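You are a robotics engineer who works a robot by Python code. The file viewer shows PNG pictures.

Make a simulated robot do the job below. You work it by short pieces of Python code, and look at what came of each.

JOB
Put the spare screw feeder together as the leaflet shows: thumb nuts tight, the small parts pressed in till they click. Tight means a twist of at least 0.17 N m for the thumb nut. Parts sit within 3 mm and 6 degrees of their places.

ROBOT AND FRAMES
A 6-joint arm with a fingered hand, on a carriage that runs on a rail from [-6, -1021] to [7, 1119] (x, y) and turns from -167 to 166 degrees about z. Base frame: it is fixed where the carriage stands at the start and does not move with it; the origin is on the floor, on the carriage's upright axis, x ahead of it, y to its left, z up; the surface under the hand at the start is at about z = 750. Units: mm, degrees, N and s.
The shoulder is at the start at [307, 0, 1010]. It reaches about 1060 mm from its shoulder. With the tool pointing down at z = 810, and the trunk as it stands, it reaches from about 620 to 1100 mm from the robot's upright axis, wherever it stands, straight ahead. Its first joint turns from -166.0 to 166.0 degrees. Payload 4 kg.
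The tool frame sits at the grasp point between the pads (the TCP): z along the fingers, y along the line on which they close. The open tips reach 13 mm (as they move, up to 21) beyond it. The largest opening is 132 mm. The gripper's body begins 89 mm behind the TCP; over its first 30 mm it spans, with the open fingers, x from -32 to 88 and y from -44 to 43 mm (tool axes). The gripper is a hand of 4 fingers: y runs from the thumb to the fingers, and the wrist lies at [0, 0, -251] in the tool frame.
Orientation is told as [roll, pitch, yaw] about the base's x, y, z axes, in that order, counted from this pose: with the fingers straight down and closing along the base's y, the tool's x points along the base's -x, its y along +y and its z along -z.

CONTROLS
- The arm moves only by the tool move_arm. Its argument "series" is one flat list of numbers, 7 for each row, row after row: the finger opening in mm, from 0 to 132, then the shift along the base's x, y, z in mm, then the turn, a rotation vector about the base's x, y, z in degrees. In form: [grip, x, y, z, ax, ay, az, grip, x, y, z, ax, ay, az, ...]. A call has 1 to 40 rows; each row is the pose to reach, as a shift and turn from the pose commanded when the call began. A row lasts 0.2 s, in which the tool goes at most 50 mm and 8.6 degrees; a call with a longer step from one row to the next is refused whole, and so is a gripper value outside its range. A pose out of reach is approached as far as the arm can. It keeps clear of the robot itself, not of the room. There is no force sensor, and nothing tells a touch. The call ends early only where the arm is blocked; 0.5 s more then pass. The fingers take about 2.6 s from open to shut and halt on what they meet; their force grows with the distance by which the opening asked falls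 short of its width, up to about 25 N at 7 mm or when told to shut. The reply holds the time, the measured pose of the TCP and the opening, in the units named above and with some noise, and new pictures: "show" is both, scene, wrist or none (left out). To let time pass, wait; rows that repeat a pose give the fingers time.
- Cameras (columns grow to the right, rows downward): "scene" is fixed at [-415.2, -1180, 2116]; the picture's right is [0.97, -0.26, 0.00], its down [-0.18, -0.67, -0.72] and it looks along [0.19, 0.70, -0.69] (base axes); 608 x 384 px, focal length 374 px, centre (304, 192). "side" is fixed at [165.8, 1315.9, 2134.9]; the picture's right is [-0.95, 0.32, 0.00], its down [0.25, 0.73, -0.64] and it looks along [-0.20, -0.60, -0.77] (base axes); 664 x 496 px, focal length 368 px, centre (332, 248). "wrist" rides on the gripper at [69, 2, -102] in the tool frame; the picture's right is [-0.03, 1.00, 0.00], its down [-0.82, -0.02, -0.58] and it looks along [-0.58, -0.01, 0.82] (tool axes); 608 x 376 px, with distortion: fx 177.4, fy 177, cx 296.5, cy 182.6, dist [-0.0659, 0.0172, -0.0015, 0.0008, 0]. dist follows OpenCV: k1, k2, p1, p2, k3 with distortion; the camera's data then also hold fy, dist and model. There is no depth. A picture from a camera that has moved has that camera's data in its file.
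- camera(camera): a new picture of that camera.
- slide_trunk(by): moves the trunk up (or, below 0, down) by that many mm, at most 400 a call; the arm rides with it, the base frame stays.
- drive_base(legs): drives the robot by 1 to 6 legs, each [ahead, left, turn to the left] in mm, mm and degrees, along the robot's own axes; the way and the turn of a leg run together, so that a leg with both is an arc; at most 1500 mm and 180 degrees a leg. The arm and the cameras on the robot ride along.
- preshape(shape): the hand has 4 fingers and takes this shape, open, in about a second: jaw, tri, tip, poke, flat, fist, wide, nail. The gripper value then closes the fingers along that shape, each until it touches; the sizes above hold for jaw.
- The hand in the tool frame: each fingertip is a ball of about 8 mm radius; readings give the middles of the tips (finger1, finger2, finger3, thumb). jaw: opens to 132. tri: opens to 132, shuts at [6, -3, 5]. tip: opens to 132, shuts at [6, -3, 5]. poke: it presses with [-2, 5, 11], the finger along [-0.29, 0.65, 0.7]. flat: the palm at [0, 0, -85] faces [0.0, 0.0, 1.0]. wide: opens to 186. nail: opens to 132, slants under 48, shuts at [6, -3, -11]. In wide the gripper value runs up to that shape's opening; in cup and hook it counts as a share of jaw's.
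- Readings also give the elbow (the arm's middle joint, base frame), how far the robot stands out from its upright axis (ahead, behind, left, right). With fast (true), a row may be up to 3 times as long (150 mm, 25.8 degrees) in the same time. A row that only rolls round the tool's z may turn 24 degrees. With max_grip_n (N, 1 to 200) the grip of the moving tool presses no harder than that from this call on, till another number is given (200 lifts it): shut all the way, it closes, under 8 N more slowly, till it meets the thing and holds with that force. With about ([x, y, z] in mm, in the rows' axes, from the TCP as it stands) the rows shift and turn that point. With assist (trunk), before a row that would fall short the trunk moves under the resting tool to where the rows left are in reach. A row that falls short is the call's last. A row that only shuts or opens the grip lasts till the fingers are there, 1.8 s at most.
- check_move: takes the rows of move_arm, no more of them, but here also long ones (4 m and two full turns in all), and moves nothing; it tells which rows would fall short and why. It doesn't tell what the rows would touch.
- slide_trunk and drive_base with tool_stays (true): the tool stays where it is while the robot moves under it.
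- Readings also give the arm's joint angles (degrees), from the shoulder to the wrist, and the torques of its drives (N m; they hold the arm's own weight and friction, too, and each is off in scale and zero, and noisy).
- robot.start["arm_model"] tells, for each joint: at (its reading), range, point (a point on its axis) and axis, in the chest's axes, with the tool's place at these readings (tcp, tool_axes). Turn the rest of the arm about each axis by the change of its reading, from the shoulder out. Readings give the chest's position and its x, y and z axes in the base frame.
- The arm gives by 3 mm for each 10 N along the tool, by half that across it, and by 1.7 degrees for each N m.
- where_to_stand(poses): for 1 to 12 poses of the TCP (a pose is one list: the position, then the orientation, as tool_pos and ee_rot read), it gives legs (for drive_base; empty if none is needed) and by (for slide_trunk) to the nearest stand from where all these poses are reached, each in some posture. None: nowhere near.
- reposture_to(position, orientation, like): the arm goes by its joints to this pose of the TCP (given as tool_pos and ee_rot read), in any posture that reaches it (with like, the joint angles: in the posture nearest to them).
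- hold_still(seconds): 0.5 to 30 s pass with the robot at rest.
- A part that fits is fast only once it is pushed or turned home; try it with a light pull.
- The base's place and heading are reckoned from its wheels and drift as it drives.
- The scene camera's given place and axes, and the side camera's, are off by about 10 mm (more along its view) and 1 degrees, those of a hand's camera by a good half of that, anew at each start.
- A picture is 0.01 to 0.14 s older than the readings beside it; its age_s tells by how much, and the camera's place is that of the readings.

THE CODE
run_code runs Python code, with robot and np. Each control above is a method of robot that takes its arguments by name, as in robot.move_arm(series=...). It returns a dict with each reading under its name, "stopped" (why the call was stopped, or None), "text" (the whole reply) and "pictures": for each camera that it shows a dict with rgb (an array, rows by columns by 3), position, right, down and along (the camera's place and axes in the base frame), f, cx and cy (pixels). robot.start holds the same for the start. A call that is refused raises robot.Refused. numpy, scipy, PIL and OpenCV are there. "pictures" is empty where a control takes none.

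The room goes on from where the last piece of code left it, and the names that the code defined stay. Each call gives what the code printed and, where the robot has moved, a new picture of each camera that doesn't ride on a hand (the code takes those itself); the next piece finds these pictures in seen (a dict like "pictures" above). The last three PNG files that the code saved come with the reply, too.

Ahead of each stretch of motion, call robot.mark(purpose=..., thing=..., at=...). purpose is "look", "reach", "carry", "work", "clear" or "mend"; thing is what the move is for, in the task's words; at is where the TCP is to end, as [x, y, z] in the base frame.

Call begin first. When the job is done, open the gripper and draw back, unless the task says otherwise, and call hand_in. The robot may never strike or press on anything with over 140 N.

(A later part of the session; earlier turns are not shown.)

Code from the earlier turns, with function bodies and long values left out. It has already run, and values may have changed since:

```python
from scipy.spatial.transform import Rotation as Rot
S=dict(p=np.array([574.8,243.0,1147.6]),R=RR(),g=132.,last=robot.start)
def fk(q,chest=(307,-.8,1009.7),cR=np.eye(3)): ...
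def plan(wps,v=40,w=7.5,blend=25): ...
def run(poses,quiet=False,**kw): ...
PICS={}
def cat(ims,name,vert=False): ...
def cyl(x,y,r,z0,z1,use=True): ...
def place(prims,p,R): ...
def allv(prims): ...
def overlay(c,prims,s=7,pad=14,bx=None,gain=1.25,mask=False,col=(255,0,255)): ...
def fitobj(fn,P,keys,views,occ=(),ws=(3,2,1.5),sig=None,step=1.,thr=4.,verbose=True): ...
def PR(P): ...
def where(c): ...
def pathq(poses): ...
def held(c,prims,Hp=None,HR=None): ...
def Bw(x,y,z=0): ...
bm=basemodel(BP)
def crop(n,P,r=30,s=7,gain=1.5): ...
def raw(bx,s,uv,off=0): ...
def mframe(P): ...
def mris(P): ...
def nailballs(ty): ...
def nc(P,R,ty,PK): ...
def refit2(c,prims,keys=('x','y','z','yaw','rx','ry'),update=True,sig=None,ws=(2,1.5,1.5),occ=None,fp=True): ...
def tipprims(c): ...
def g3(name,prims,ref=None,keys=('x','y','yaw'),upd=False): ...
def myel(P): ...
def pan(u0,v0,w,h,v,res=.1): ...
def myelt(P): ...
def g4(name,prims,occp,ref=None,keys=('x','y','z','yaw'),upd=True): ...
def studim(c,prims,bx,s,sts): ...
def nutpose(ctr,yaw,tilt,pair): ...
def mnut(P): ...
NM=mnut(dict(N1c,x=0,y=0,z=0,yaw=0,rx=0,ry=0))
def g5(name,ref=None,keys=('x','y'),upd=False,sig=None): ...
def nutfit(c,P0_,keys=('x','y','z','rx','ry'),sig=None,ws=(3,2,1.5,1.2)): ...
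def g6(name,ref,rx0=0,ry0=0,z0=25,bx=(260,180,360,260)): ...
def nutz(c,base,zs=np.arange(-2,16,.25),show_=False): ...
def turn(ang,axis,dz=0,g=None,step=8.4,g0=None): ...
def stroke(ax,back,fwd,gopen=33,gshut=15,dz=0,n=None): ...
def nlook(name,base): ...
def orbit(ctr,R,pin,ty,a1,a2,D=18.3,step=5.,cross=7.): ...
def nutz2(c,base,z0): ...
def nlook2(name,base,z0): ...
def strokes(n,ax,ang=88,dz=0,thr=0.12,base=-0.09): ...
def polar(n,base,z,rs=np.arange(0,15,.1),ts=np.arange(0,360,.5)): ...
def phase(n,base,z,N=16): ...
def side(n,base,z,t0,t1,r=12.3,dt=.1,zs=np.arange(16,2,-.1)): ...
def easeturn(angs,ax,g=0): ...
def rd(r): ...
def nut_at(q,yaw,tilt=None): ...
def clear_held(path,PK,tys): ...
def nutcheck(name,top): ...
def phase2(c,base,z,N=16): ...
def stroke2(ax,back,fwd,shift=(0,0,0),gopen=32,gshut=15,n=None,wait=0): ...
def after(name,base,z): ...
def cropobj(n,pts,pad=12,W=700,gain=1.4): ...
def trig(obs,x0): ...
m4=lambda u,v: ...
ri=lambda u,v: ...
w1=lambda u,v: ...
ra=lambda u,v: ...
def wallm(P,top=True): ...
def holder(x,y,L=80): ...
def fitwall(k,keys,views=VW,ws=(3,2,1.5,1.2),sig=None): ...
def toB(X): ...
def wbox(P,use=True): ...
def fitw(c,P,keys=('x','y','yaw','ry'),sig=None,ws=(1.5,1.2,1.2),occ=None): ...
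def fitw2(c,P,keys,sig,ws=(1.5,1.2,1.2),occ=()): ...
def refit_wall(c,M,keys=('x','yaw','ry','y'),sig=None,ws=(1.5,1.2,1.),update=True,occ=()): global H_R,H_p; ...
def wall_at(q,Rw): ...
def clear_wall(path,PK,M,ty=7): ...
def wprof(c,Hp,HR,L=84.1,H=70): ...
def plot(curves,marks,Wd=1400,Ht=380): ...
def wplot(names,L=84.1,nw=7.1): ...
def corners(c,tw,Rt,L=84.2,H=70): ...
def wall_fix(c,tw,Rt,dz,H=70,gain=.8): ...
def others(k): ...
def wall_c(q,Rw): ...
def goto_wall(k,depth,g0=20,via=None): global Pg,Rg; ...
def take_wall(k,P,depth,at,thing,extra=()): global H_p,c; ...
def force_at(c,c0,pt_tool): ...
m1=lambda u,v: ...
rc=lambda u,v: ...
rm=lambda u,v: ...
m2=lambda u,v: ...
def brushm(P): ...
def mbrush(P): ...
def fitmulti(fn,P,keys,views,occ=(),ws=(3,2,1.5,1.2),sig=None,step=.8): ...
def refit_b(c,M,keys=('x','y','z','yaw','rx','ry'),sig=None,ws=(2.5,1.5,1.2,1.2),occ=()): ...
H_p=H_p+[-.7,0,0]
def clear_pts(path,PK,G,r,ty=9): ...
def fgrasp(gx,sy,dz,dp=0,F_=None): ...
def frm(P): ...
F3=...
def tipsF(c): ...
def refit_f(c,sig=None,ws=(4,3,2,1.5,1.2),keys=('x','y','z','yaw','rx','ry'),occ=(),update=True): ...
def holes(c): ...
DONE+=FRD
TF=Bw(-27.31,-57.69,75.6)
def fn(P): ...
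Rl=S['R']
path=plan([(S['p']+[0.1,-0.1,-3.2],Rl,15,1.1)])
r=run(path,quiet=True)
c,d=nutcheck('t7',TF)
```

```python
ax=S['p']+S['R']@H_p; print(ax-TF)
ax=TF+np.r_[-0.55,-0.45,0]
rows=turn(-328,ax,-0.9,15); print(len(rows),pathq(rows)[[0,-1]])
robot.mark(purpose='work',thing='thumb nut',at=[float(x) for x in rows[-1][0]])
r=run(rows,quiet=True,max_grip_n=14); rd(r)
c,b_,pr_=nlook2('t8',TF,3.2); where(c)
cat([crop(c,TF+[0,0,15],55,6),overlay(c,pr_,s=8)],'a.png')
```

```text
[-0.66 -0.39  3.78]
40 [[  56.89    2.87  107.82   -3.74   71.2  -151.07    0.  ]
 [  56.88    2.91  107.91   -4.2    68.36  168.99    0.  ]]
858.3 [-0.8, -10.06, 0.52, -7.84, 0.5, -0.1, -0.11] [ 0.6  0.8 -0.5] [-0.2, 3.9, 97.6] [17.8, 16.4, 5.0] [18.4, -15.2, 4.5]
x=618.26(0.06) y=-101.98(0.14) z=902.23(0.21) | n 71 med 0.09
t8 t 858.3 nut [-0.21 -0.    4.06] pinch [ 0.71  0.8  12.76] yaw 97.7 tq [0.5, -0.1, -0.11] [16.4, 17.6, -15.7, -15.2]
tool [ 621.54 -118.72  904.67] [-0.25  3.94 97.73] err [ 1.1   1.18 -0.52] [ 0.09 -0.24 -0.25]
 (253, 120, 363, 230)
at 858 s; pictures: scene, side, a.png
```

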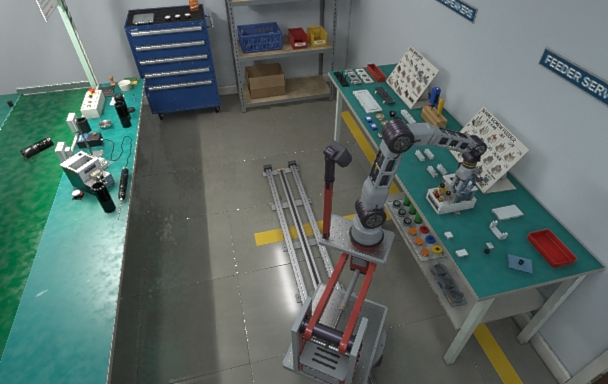

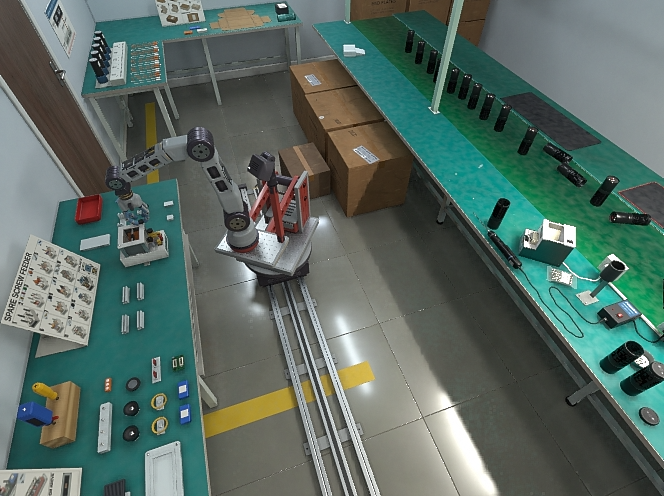

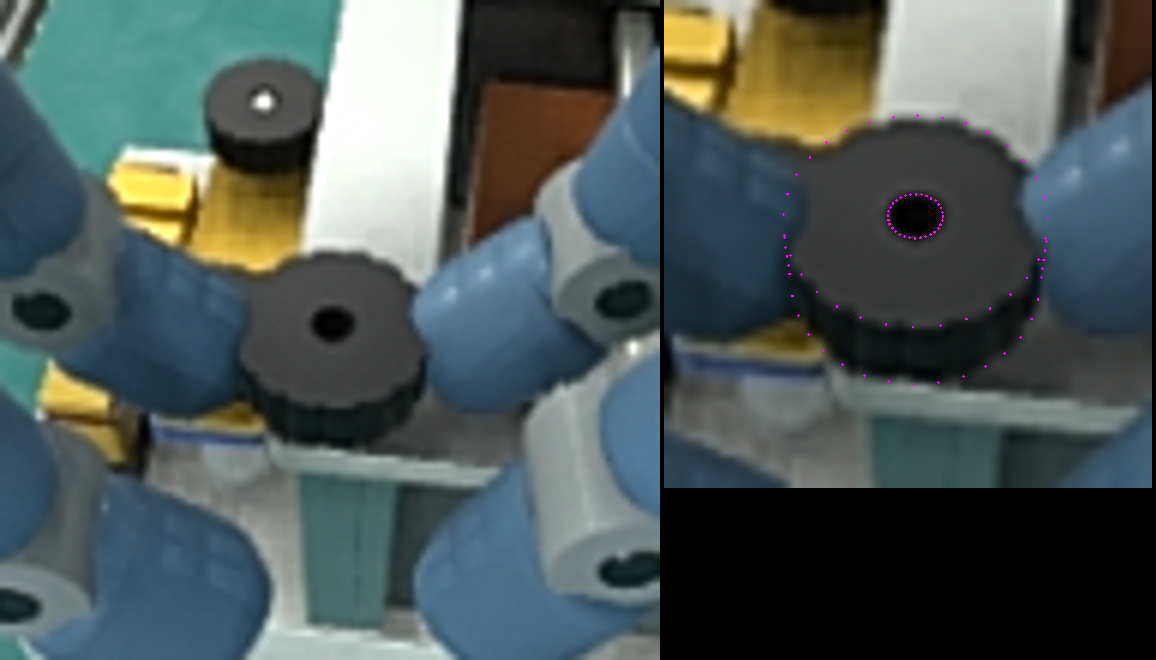

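```python
r=stroke2(ax,328,328,shift=(0,0,-1.4),gopen=32,gshut=15,n=14,wait=1); rd(r)
c,b_,pr_=nlook2('t9',TF,3.0); where(c)
cat([crop(c,TF+[0,0,15],55,6),overlay(c,pr_,s=8)],'a.png')
```

```text
877.7 [-0.68, -10.86, 0.46, -8.92, 0.48, 0.14, -0.03] [-1.8  0.1 -0.7] [-0.4, 4.3, 97.7] [18.1, 15.4, 5.1] [18.0, -16.1, 5.0]
x=618.22(0.06) y=-101.94(0.16) z=901.86(0.23) | n 71 med 0.07
t9 t 877.7 nut [-0.25  0.04  3.69] pinch [-0.19  0.07 10.53] yaw 97.7 tq [0.48, 0.14, -0.03] [15.4, 16.4, -17.4, -16.1]
tool [ 620.6  -119.42  902.54] [-0.42  4.27 97.66] err [ 0.16  0.48 -1.25] [-0.21 -0.45 -0.31]
 (254, 117, 364, 227)
at 878 s; pictures: scene, side, a.png
```

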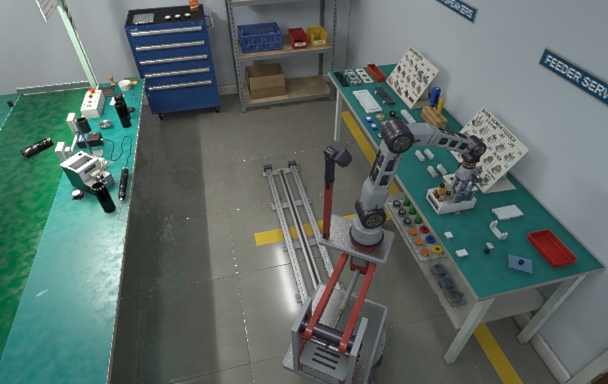

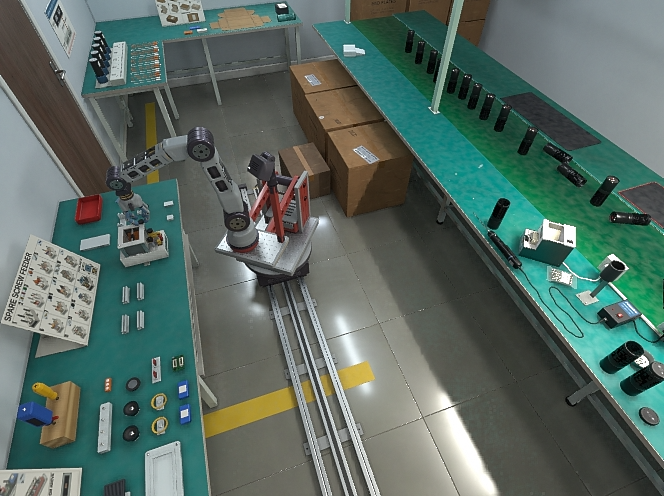

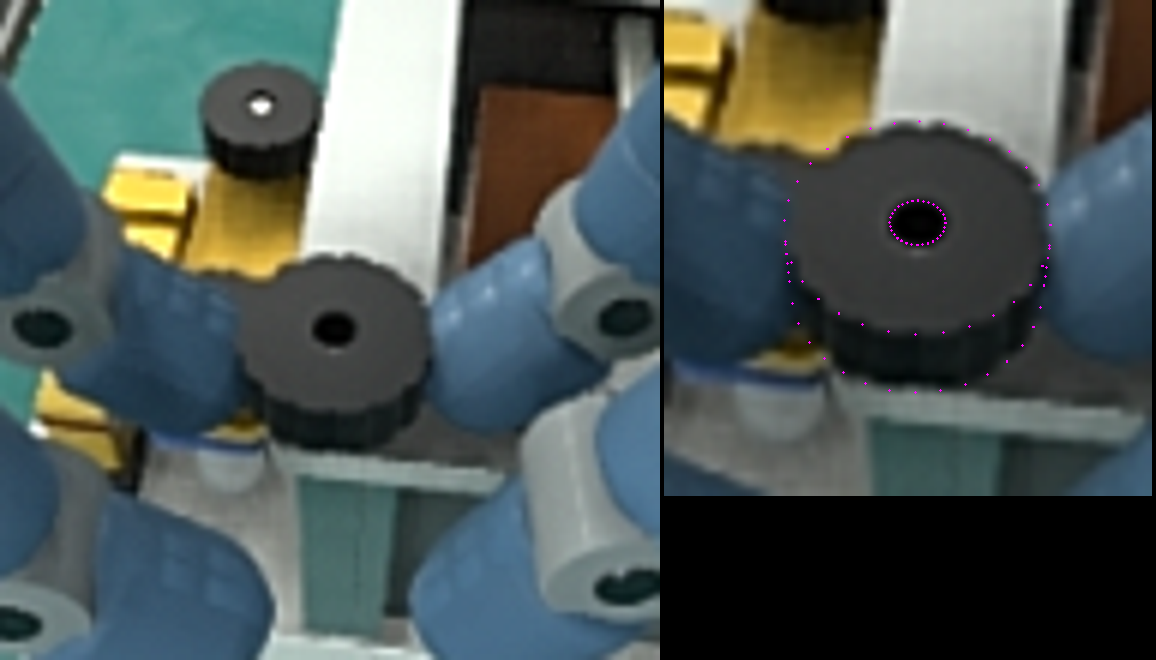

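```python
r=stroke2(ax,328,328,shift=(0,0,0),gopen=32,gshut=15,n=14,wait=0); rd(r)
c,b_,pr_=nlook2('t10',TF,2.6); where(c)
cat([crop(c,TF+[0,0,15],55,6),overlay(c,pr_,s=8)],'a.png')
```

```text
896.6 [-0.59, -10.69, 0.23, -9.15, 0.61, -0.08, -0.04] [-1.3 -0.5 -0.5] [-0.3, 4.4, 97.9] [18.2, 15.6, 5.2] [18.1, -16.3, 5.1]
x=618.32(0.06) y=-101.92(0.17) z=901.31(0.25) | n 70 med 0.05
t10 t 896.6 nut [-0.15  0.05  3.14] pinch [-0.54 -0.05 10.53] yaw 97.9 tq [0.61, -0.08, -0.04] [15.6, 14.9, -17.7, -16.3]
tool [ 620.34 -119.52  902.55] [-0.25  4.31 97.91] err [-0.1   0.38 -1.24] [-0.27 -0.29 -0.07]
 (255, 117, 365, 227)
at 897 s; pictures: scene, side, a.png
```

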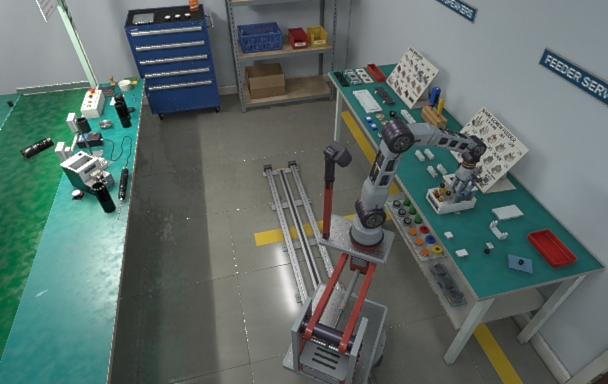

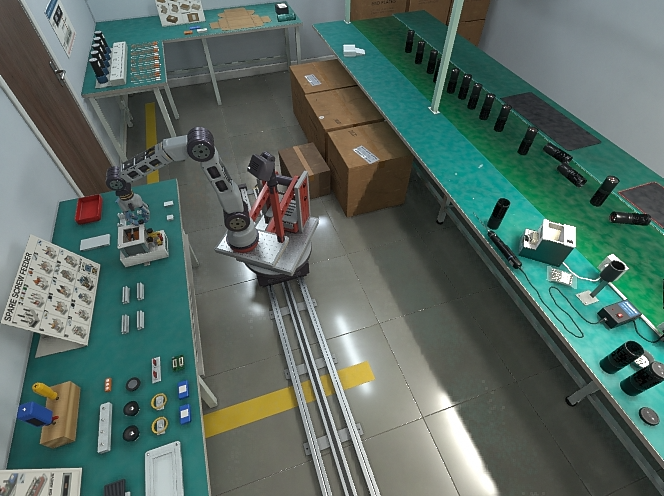

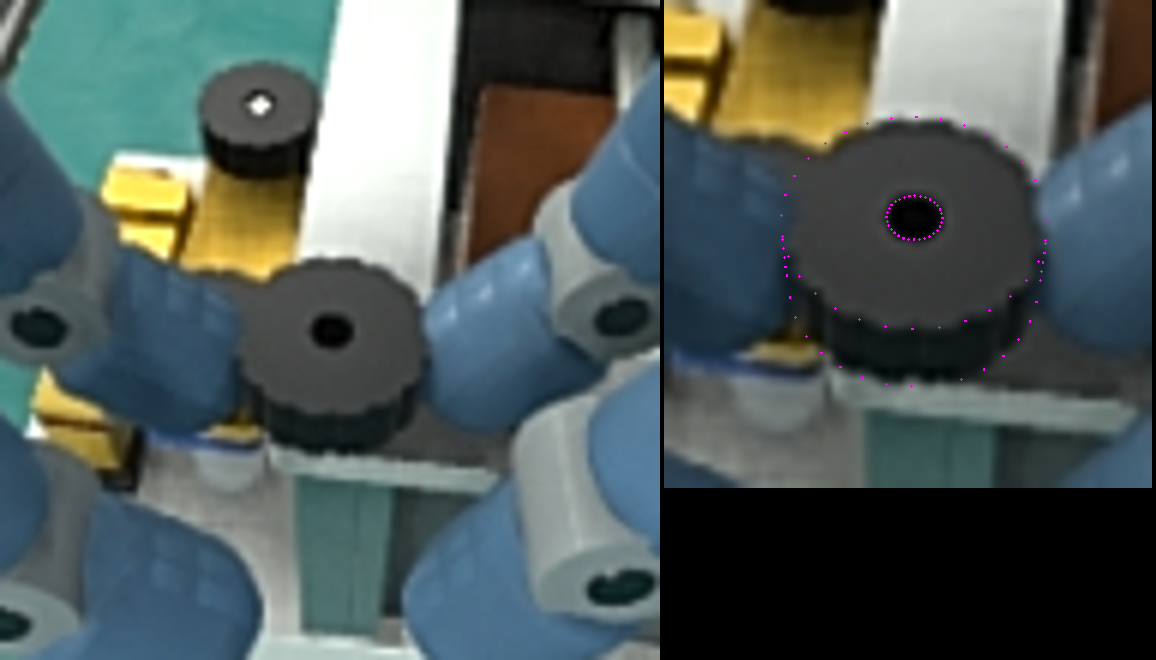

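```python
ax=ax+[0.3,0.05,0]
r=stroke2(ax,328,328,shift=(0.3,0.05,0),gopen=32,gshut=15,n=14,wait=0); rd(r)
c,b_,pr_=nlook2('t11',TF,2.2); where(c)
cat([crop(c,TF+[0,0,15],55,6),overlay(c,pr_,s=8)],'a.png')
```

```text
915.3 [-0.11, -11.84, 0.46, -9.79, 0.32, -0.23, -0.11] [-0.4  2.8 -0.5] [-0.1, 4.4, 97.7] [18.3, 14.7, 4.7] [17.1, -15.3, 4.8]
x=618.28(0.08) y=-101.85(0.37) z=900.75(0.50) | n 74 med 0.09
t11 t 915.3 nut [-0.19  0.12  2.58] pinch [ 0.49  0.45 10.63] yaw 97.7 tq [0.32, -0.23, -0.11] [14.7, 17.7, -16.9, -15.3]
tool [ 621.32 -119.01  902.7 ] [-0.11  4.49 97.73] err [ 0.58  0.84 -1.08] [-0.47 -0.18 -0.26]
 (253, 118, 363, 228)
at 915 s; pictures: scene, side, a.png
```

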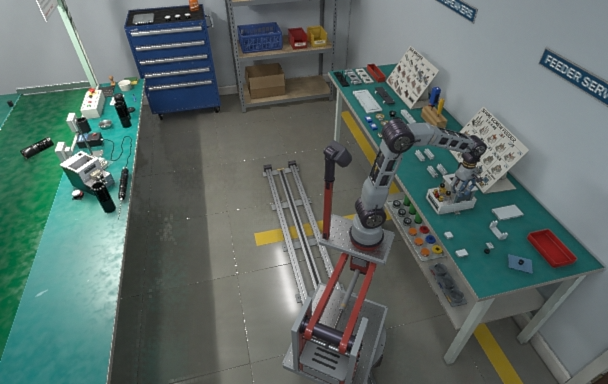

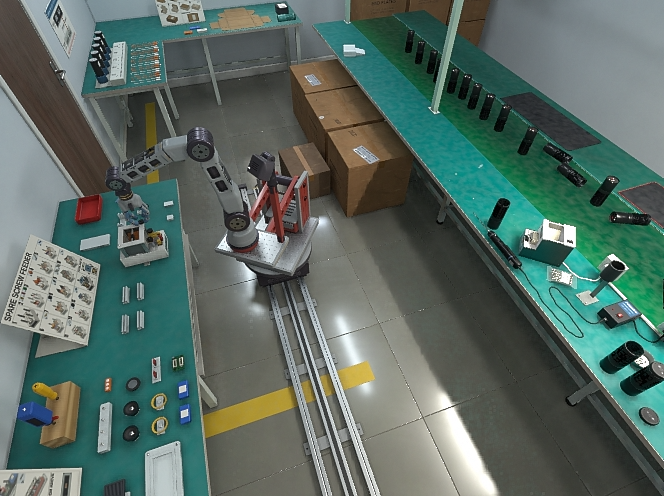

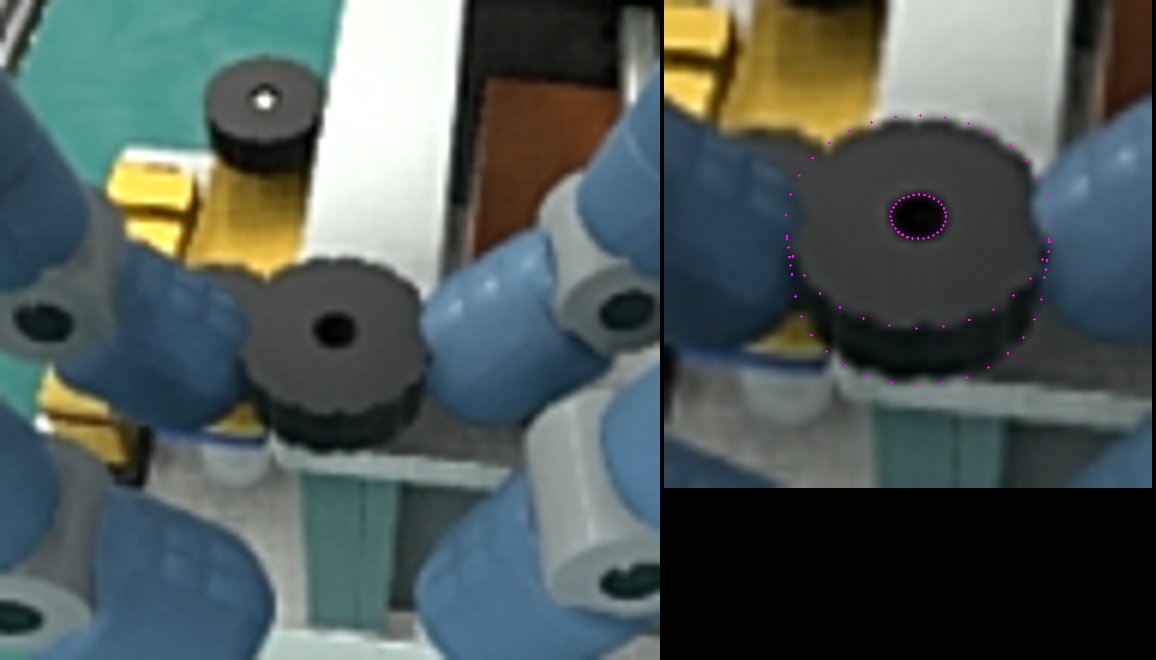

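```python
ims=[]
for nme,z0 in [('t7',4.5),('t8',4),('t9',3.6),('t10',3.1),('t11',2.6)]:
    cc=PICS[nme]
    Pn,pr_,bt,R_=nutfit(cc,dict(x=TF[0],y=TF[1],z=TF[2]+z0+12.7,rx=0,ry=0,yaw=0),sig=dict(x=1.5,y=1.5,z=1.5,rx=10,ry=10),ws=(3,2,1.5))
    print(nme,bt-TF)
    ims.append(crop(cc,TF+[0,0,10],26,9,gain=2.2))
cat([cat(ims[:3],None),cat(ims[3:],None)],'a.png',vert=True)
```

```text
x=618.65(0.22) y=-101.32(0.45) z=902.13(0.70) rx=-0.28(1.15) ry=-1.07(1.89) | n 76 med 0.03
t7 [0.42 0.59 3.96]
 (283, 153, 335, 205)
x=618.26(0.09) y=-102.01(0.57) z=902.28(0.77) rx=-0.30(0.90) ry=-0.80(1.75) | n 74 med 0.08
t8 [-0.03 -0.1   4.11]
 (282, 152, 334, 204)
x=618.16(0.09) y=-101.50(0.61) z=901.29(0.82) rx=-0.33(1.00) ry=0.74(1.81) | n 73 med 0.07
t9 [-0.47  0.41  3.11]
 (283, 150, 335, 202)
x=618.24(0.08) y=-101.26(0.61) z=900.42(0.82) rx=0.05(0.96) ry=0.01(1.82) | n 72 med 0.04
t10 [-0.23  0.73  2.24]
 (284, 150, 336, 202)
x=618.15(0.10) y=-100.83(0.62) z=899.35(0.86) rx=0.28(0.99) ry=0.10(1.48) | n 75 med 0.08
t11 [-0.34  1.21  1.18]
 (282, 150, 334, 202)
at 915 s; pictures: a.png
```

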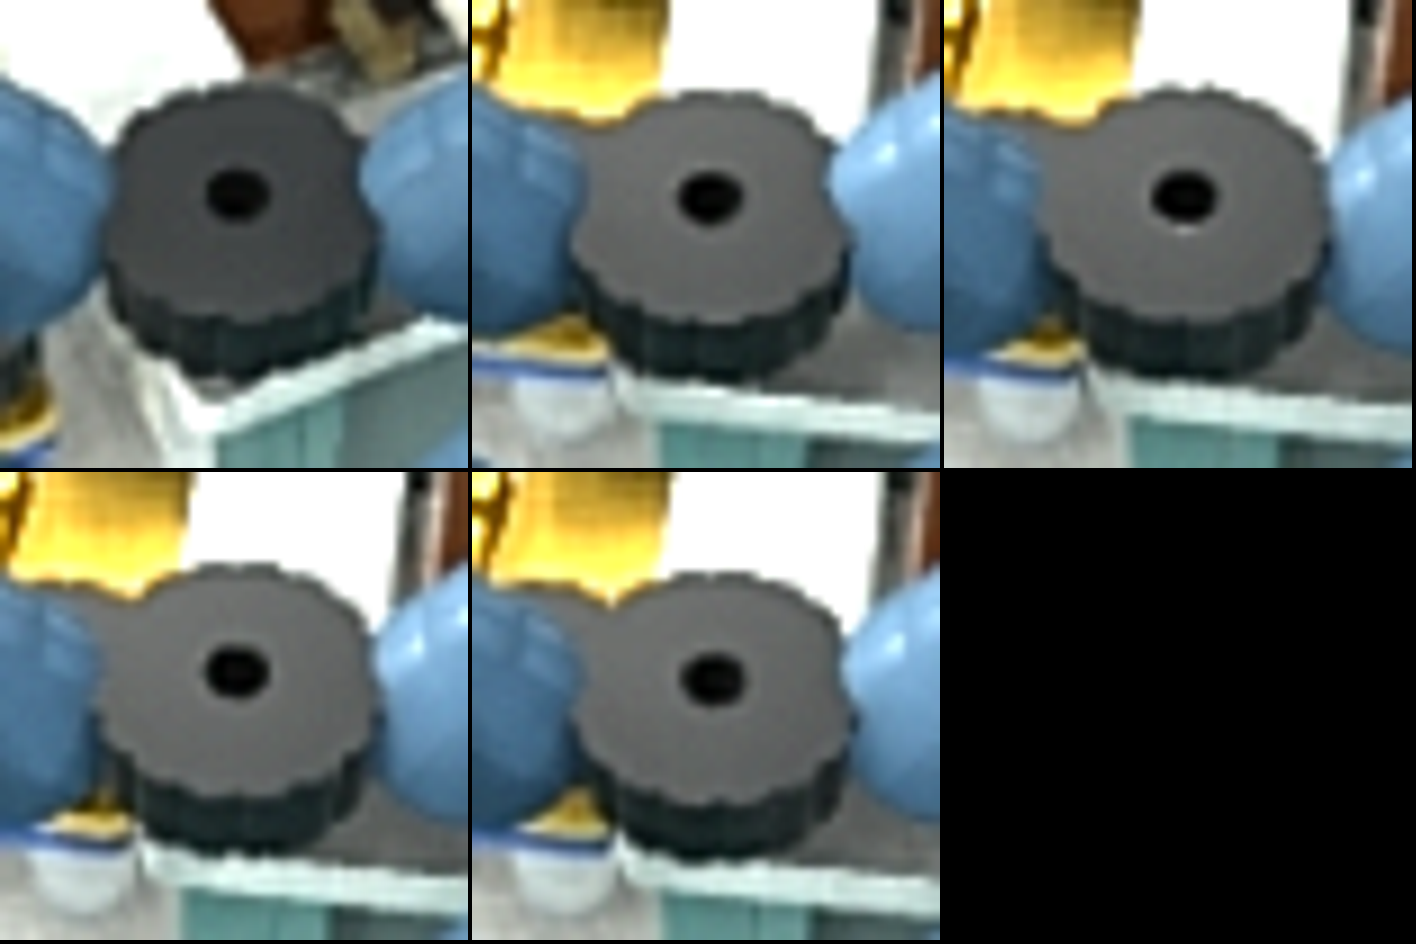

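```python
ax=ax+[-0.15,-0.1,0]
r=stroke2(ax,328,328,shift=(-0.15,-0.1,0),gopen=32,gshut=15,n=14,wait=0); rd(r)
c,b_,pr_=nlook2('t12',TF,1.8); where(c)
cat([crop(c,TF+[0,0,15],55,6),overlay(c,pr_,s=8)],'a.png')
```

```text
934.5 [-0.11, -11.05, 0.33, -8.95, 0.11, 0.27, -0.1] [-0.9  0.4 -1.3] [-0.2, 4.4, 98.1] [19.1, 3.7, -0.2] [17.9, -8.0, 1.3]
x=618.18(0.06) y=-101.96(0.15) z=899.81(0.22) | n 58 med 0.07
t12 t 934.5 nut [-0.28  0.01  1.64] pinch [ 0.16 -0.14 10.21] yaw 98.1 tq [0.11, 0.27, -0.1] [3.7, 16.8, -17.6, -8.0]
tool [ 621.1  -119.59  902.25] [-0.27  4.39 98.14] err [ 0.51  0.36 -1.53] [-0.35 -0.32  0.16]
 (254, 117, 364, 227)
at 934 s; pictures: scene, side, a.png
```

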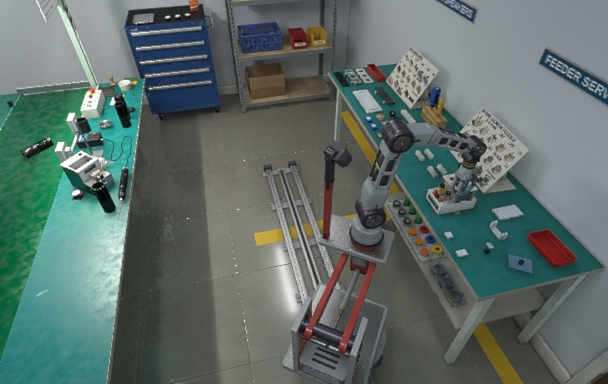

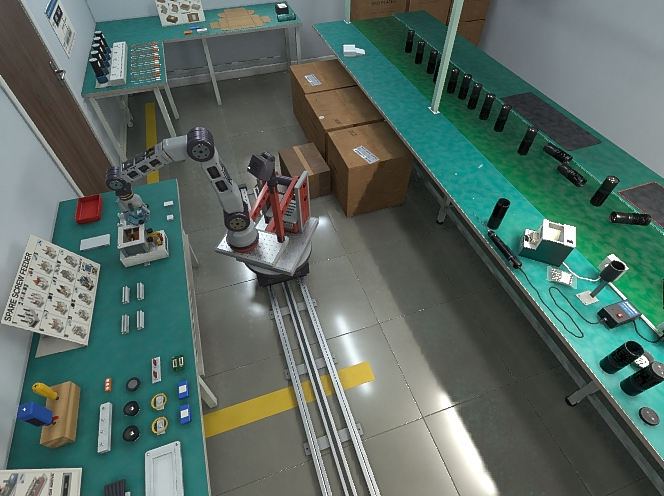

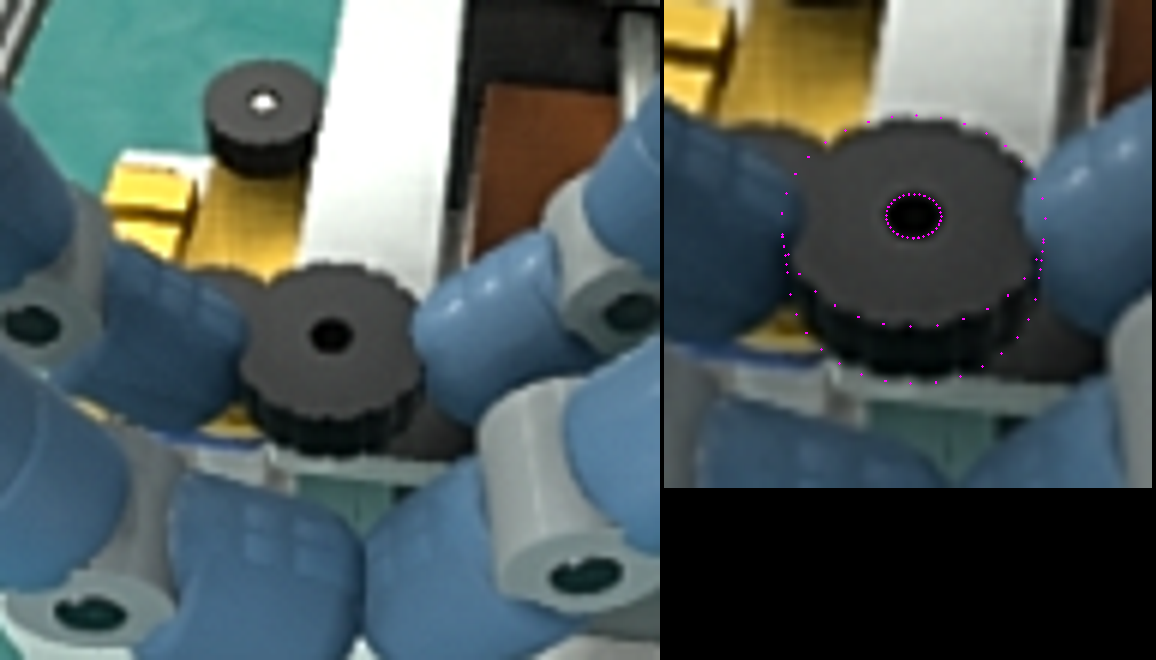

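```python
r=stroke2(ax,328,328,shift=(0,0,0.2),gopen=32,gshut=12,n=14,wait=0); rd(r)
c,b_,pr_=nlook2('t13',TF,1.0); where(c)
cat([crop(c,TF+[0,0,15],55,6),overlay(c,pr_,s=8)],'a.png')
```

```text
953.2 [2.33, -11.02, 0.45, -8.88, -1.02, 0.24, -0.02] [-0.2  3.1 -0.9] [-0.2, 4.2, 98.3] [17.6, 5.1, 0.6] [18.4, -6.6, 0.4]
x=618.19(0.07) y=-101.95(0.16) z=899.69(0.23) | n 57 med 0.1
t13 t 953.2 nut [-0.28  0.03  1.52] pinch [ 0.13  1.53 11.66] yaw 98.3 tq [-1.02, 0.24, -0.02] [5.1, 18.7, -17.4, -6.6]
tool [ 621.14 -117.94  903.61] [-0.21  4.11 98.31] err [ 0.55  2.01 -0.37] [-0.08 -0.22  0.32]
 (253, 119, 363, 229)
at 953 s; pictures: scene, side, a.png
```

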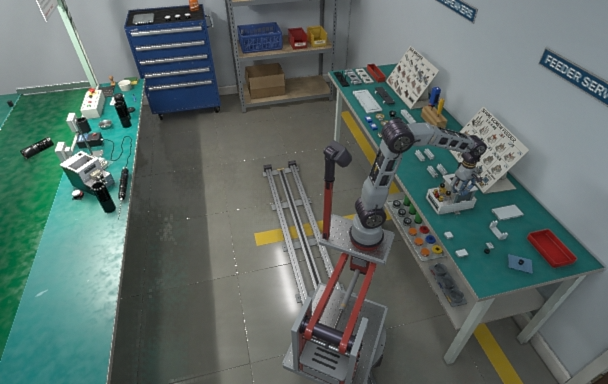

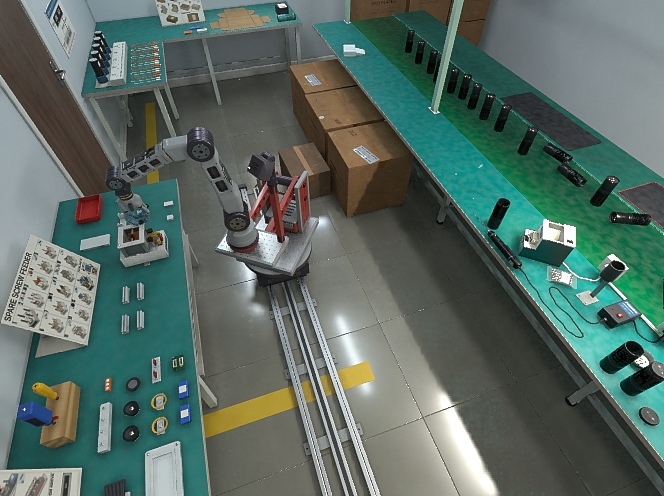

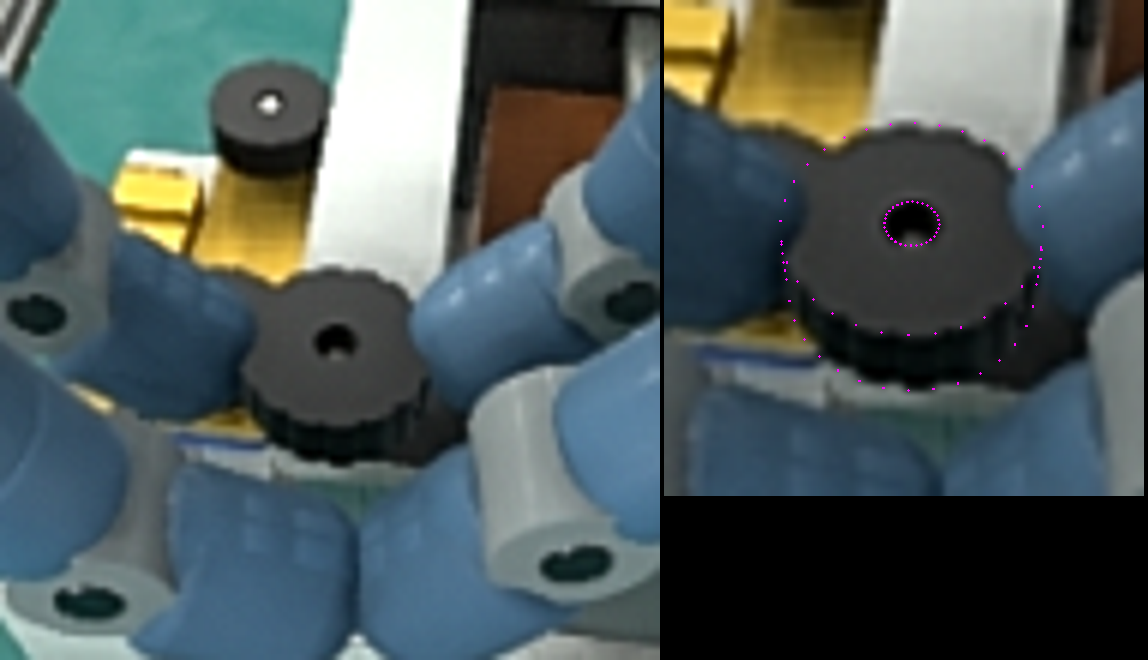

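```python
rows=[(S['p'],S['R'],32)]; b=turn(92,ax,0,32); rows+=b
r=run(rows,quiet=True); rd(r)
c,b_,pr_=nlook2('t14',TF,1.0); where(c)
def fn(P):
    o,R_=PR(P); return place(NM,o-R_@[0,0,12.7],R_)
Pn=fitobj(fn,dict(x=TF[0],y=TF[1],z=TF[2]+13.7,rx=0,ry=0,yaw=0),['x','y','z'],[PICS['t13'],c],occ=bm+tipprims(c)+tipprims(PICS['t13']),ws=(2.5,1.5,1.2),sig=dict(x=2,y=2,z=3),step=.5)
print(Pn['x']-TF[0],Pn['y']-TF[1],Pn['z']-12.7-TF[2])
cat([crop(c,TF+[0,0,15],55,6),overlay(c,fn(Pn),s=8)],'a.png')
```

```text
956.8 [0.3, -11.41, 0.5, -8.83, 0.08, 0.08, -0.08] [-0.3  1.7 -1.8] [0.0, 4.1, -169.8] [18.2, 24.1, 4.7] [17.5, -23.9, 5.2]
x=617.62(0.29) y=-101.98(0.06) z=899.33(0.40) | n 115 med 0.09
t14 t 956.8 nut [-0.85  0.    1.15] pinch [-0.43  2.04 11.09] yaw -169.9 tq [0.08, 0.08, -0.08] [24.1, 24.4, -24.3, -23.9]
tool [635.44 -96.84 903.06] [  -0.05    4.16 -169.88] err [-0.01  2.51 -0.92] [ 0.08 -0.15  0.13]
x=618.13(0.09) y=-101.81(0.09) z=899.47(0.15) | n 48 med 0.11
-0.3383244671583725 0.17307743933899644 1.3014838616207953
 (251, 118, 361, 228)
at 957 s; pictures: scene, side, a.png
```

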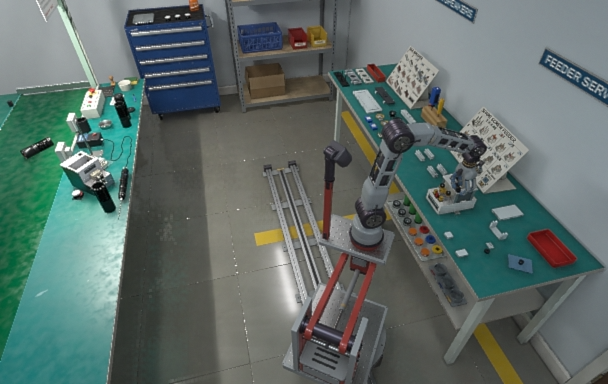

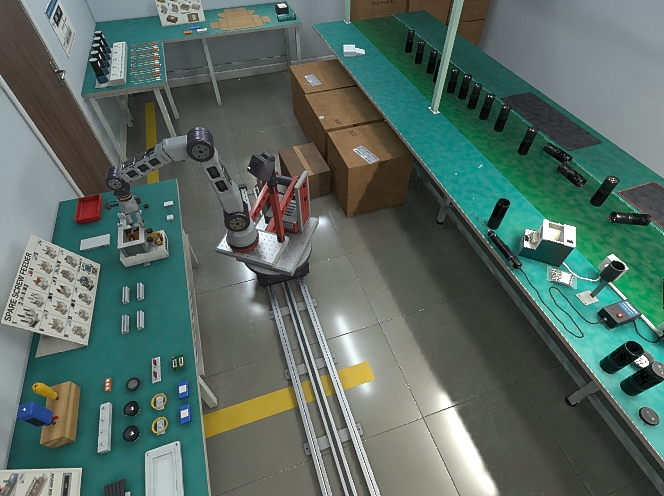

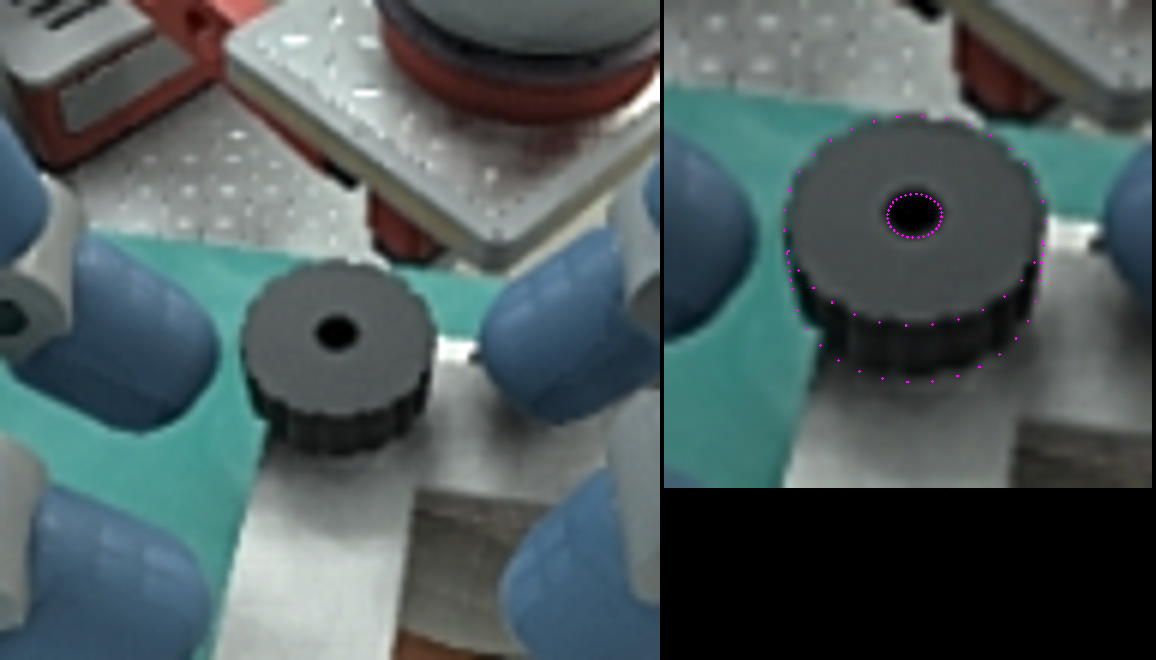

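```python
NB=TF+[-0.3,0.15,0]
ph0=phase2(c,NB,TF[2]+14.0); print(ph0)
sh=np.array([0,-1.1,-0.3]); ax=ax+[sh[0],sh[1],0]
sv=dict(S); S['p']=S['p']+sh; rows=[(S['p'],S['R'],32),(S['p'],S['R'],0),(S['p'],S['R'],0)]+turn(-90,ax,0,0); S.update(sv)
r=run(rows,quiet=True,max_grip_n=22); rd(r)
c,b_,pr_=nlook2('t15',TF,1.0); where(c); print(phase2(c,NB,TF[2]+14.0))
cat([crop(c,TF+[0,0,15],55,6),overlay(c,pr_,s=8)],'a.png')
```

```text
(16.8, 0.06)
961.4 [5.78, -10.59, 0.44, -10.27, -2.96, -0.61, 0.2] [-1.2  6.2 -1.1] [0.1, 4.0, 100.2] [18.3, 7.2, 5.0] [17.5, -2.5, 3.4]
x=618.23(0.06) y=-101.97(0.15) z=899.58(0.23) | n 58 med 0.03
t15 t 961.4 nut [-0.24  0.01  1.41] pinch [-0.61  4.23 10.57] yaw 100.2 tq [-2.96, -0.61, 0.2] [7.2, 16.6, -16.3, -2.5]
tool [ 621.   -115.16  902.48] [  0.12   3.98 100.19] err [-0.2   5.79 -1.2 ] [0.   0.12 0.18]
(20.5, 0.17)
 (254, 122, 364, 232)
at 961 s; pictures: scene, side, a.png
```

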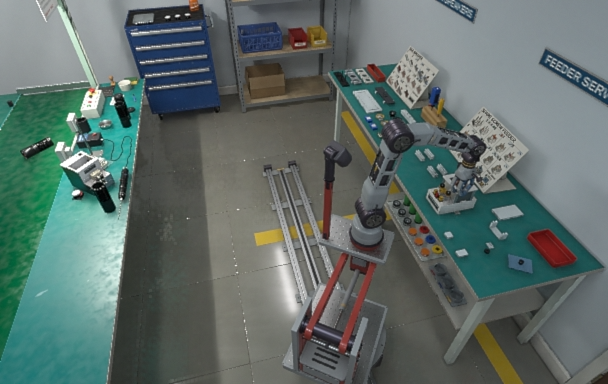

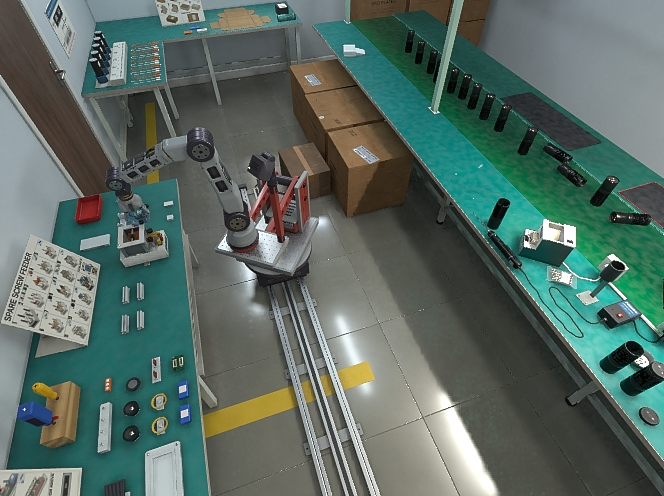

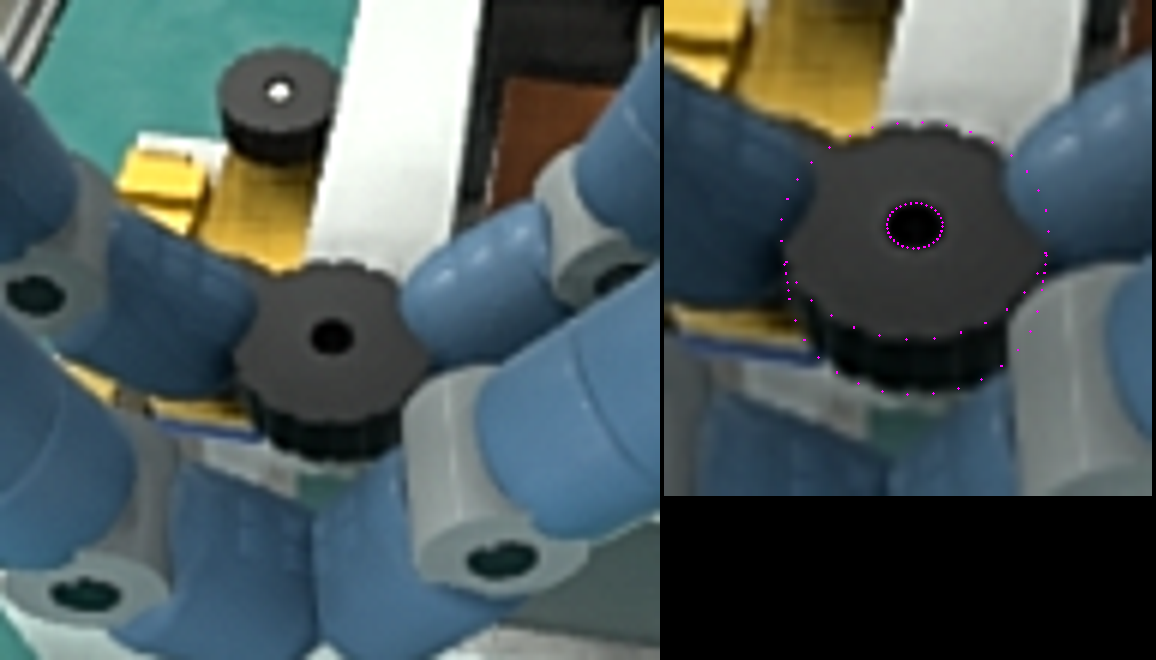

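```python
def jac(q,pt):
    L=S['last']; ch=L['chest position']; cR=np.array(L['chest axes']).T; p0,R0_=fk(q,ch,cR); J=[]
    loc=R0_.T@(pt-p0)
    for i in range(7):
        q2=np.array(q,float); q2[i]+=.01; p1,R1=fk(q2,ch,cR)
        J.append(np.r_[((p1+R1@loc)-pt)/1000,Rot.from_matrix(R1@R0_.T).as_rotvec()]/np.radians(.01))
    return np.array(J)
def wrench(r,base,pt):
    J=jac(np.array(r['joint angles']),pt); dt=np.array(r['joint torques'])-base
    sg=np.array([.4,.7,.2,.5,.15,.15,.025]); A=np.r_[J/sg[:,None],np.diag([1/30,1/30,1/30,1/.1,1/.1,1/2])]
    x=np.linalg.lstsq(A,np.r_[dt/sg,np.zeros(6)],rcond=None)[0]; C=np.linalg.inv(A.T@A); return np.round(x,3),np.round(np.sqrt(np.diag(C)),3)
base0=np.array([0.2,-11.3,0.4,-8.9,0.05,0.1,-0.09])
print(wrench(S['last'],base0,TF+[0,0,11]))
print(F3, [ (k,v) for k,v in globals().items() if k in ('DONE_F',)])
for i,q in enumerate(DONE):
    V=allv([q]); lo,hi=toB(V).min(0),toB(V).max(0)
    if hi[2]>60 or (hi[0]-lo[0]>24 and hi[0]-lo[0]<26): print(i,np.round(lo,1),np.round(hi,1))
```

```text
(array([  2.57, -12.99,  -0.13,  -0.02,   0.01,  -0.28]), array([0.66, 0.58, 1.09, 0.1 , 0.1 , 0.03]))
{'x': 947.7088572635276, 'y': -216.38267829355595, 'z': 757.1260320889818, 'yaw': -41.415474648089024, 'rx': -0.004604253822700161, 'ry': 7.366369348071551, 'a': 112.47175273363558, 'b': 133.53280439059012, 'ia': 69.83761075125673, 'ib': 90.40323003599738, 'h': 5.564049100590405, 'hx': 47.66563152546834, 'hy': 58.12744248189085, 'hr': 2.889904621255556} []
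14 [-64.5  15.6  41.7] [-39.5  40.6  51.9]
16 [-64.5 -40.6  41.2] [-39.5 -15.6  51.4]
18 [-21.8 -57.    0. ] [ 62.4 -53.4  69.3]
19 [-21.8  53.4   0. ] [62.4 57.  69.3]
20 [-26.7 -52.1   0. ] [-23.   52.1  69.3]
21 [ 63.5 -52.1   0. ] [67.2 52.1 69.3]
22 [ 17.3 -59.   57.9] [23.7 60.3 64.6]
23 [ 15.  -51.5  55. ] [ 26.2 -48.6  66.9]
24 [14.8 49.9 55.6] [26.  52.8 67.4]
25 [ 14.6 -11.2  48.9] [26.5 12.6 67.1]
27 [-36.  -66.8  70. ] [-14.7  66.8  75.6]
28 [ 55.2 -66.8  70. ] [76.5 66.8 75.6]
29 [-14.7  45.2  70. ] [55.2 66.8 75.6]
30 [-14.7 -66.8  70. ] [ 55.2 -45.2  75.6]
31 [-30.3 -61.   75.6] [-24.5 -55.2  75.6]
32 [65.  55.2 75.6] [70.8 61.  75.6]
at 961 s; pictures: none, as the robot has not moved
```

```python
print(len(DONE))
FRP=DONE[27:33]; Dn=DONE[:27]+DONE[33:]
vs=['t4','t5','t9','t10','t11','t14']
nutFR=place(NM,TF+[-0.3,0.15,1.3],np.eye(3))
ctr=Bw(20.25,0,75.6)
def fn(P):
    dp,dR=PR(P); return place(place(FRP[:4],-ctr,np.eye(3)),ctr+dp,dR)
for v in (vs,['t14'],['t9','t10','t11']):
    occ=bm+Dn+nutFR
    Pf=fitobj(fn,dict(x=0,y=0,z=0,rx=0,ry=0,yaw=0),['x','y','z','rx','ry','yaw'],v,occ=occ,ws=(2,1.5),sig=dict(x=.5,y=.5,z=1,rx=1,ry=1,yaw=.5))
    dp,dR=PR(Pf); print(' at FR stud',dp+dR@(TF-ctr)-(TF-ctr))
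for i,q in enumerate(DONE[:18]):
    V=allv([q]); lo,hi=toB(V).min(0),toB(V).max(0); print(i,np.round(lo,1),np.round(hi,1))
cat([overlay('t14',FRP[:4]+nutFR,s=3.5,bx=(180,100,480,376),mask=True)],'a.png')
```

```text
33
x=-0.02(0.01) y=0.04(0.02) z=0.38(0.03) rx=-0.37(0.02) ry=-0.01(0.03) yaw=0.19(0.02) | n 3556 med 0.15
 at FR stud [ 0.17 -0.12  0.74]
x=0.06(0.01) y=0.03(0.02) z=-0.11(0.05) rx=0.05(0.06) ry=0.12(0.05) yaw=0.24(0.02) | n 1410 med 0.16
 at FR stud [ 0.3  -0.17 -0.06]
x=-0.02(0.02) y=-0.12(0.05) z=0.71(0.06) rx=-0.42(0.04) ry=0.03(0.09) yaw=0.17(0.04) | n 1138 med 0.13
 at FR stud [ 0.15 -0.25  1.16]
0 [-88.1  19.    0. ] [-74.1  33.   26. ]
1 [-88.1 -33.    0. ] [-74.1 -19.   26. ]
2 [-92.5  -6.8   0. ] [-84.8   6.8  28.6]
3 [ 76.3 -10.1   0. ] [96.5 10.1 15.5]
4 [ 76.3 -10.1  15.5] [96.5 10.1 17.7]
5 [ -7.7 -46.3  -0.7] [48.7 -8.6 45.5]
6 [-7.5  8.3 -0.8] [48.9 45.9 44.9]
7 [-80.2   1.7   8. ] [50.5  5.2 27.6]
8 [-80.2  -5.2   8. ] [50.5 -1.7 27.6]
9 [-80.2  -7.2   0. ] [50.4  7.2  8. ]
10 [-63.4 -40.7  30.3] [-41.3  39.7  33.9]
11 [-63.1 -40.7  33.8] [-41.1  40.   37.4]
12 [-79.8   1.8  33.8] [-63.4  10.6  44.4]
13 [-79.8 -11.4  33.8] [-63.4  -2.5  44.4]
14 [-64.5  15.6  41.7] [-39.5  40.6  51.9]
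15 [-54.6  25.5  51.9] [-49.4  30.7  51.9]
16 [-64.5 -40.6  41.2] [-39.5 -15.6  51.4]
17 [-54.6 -30.7  51.4] [-49.4 -25.5  51.4]
at 961 s; pictures: a.png
```

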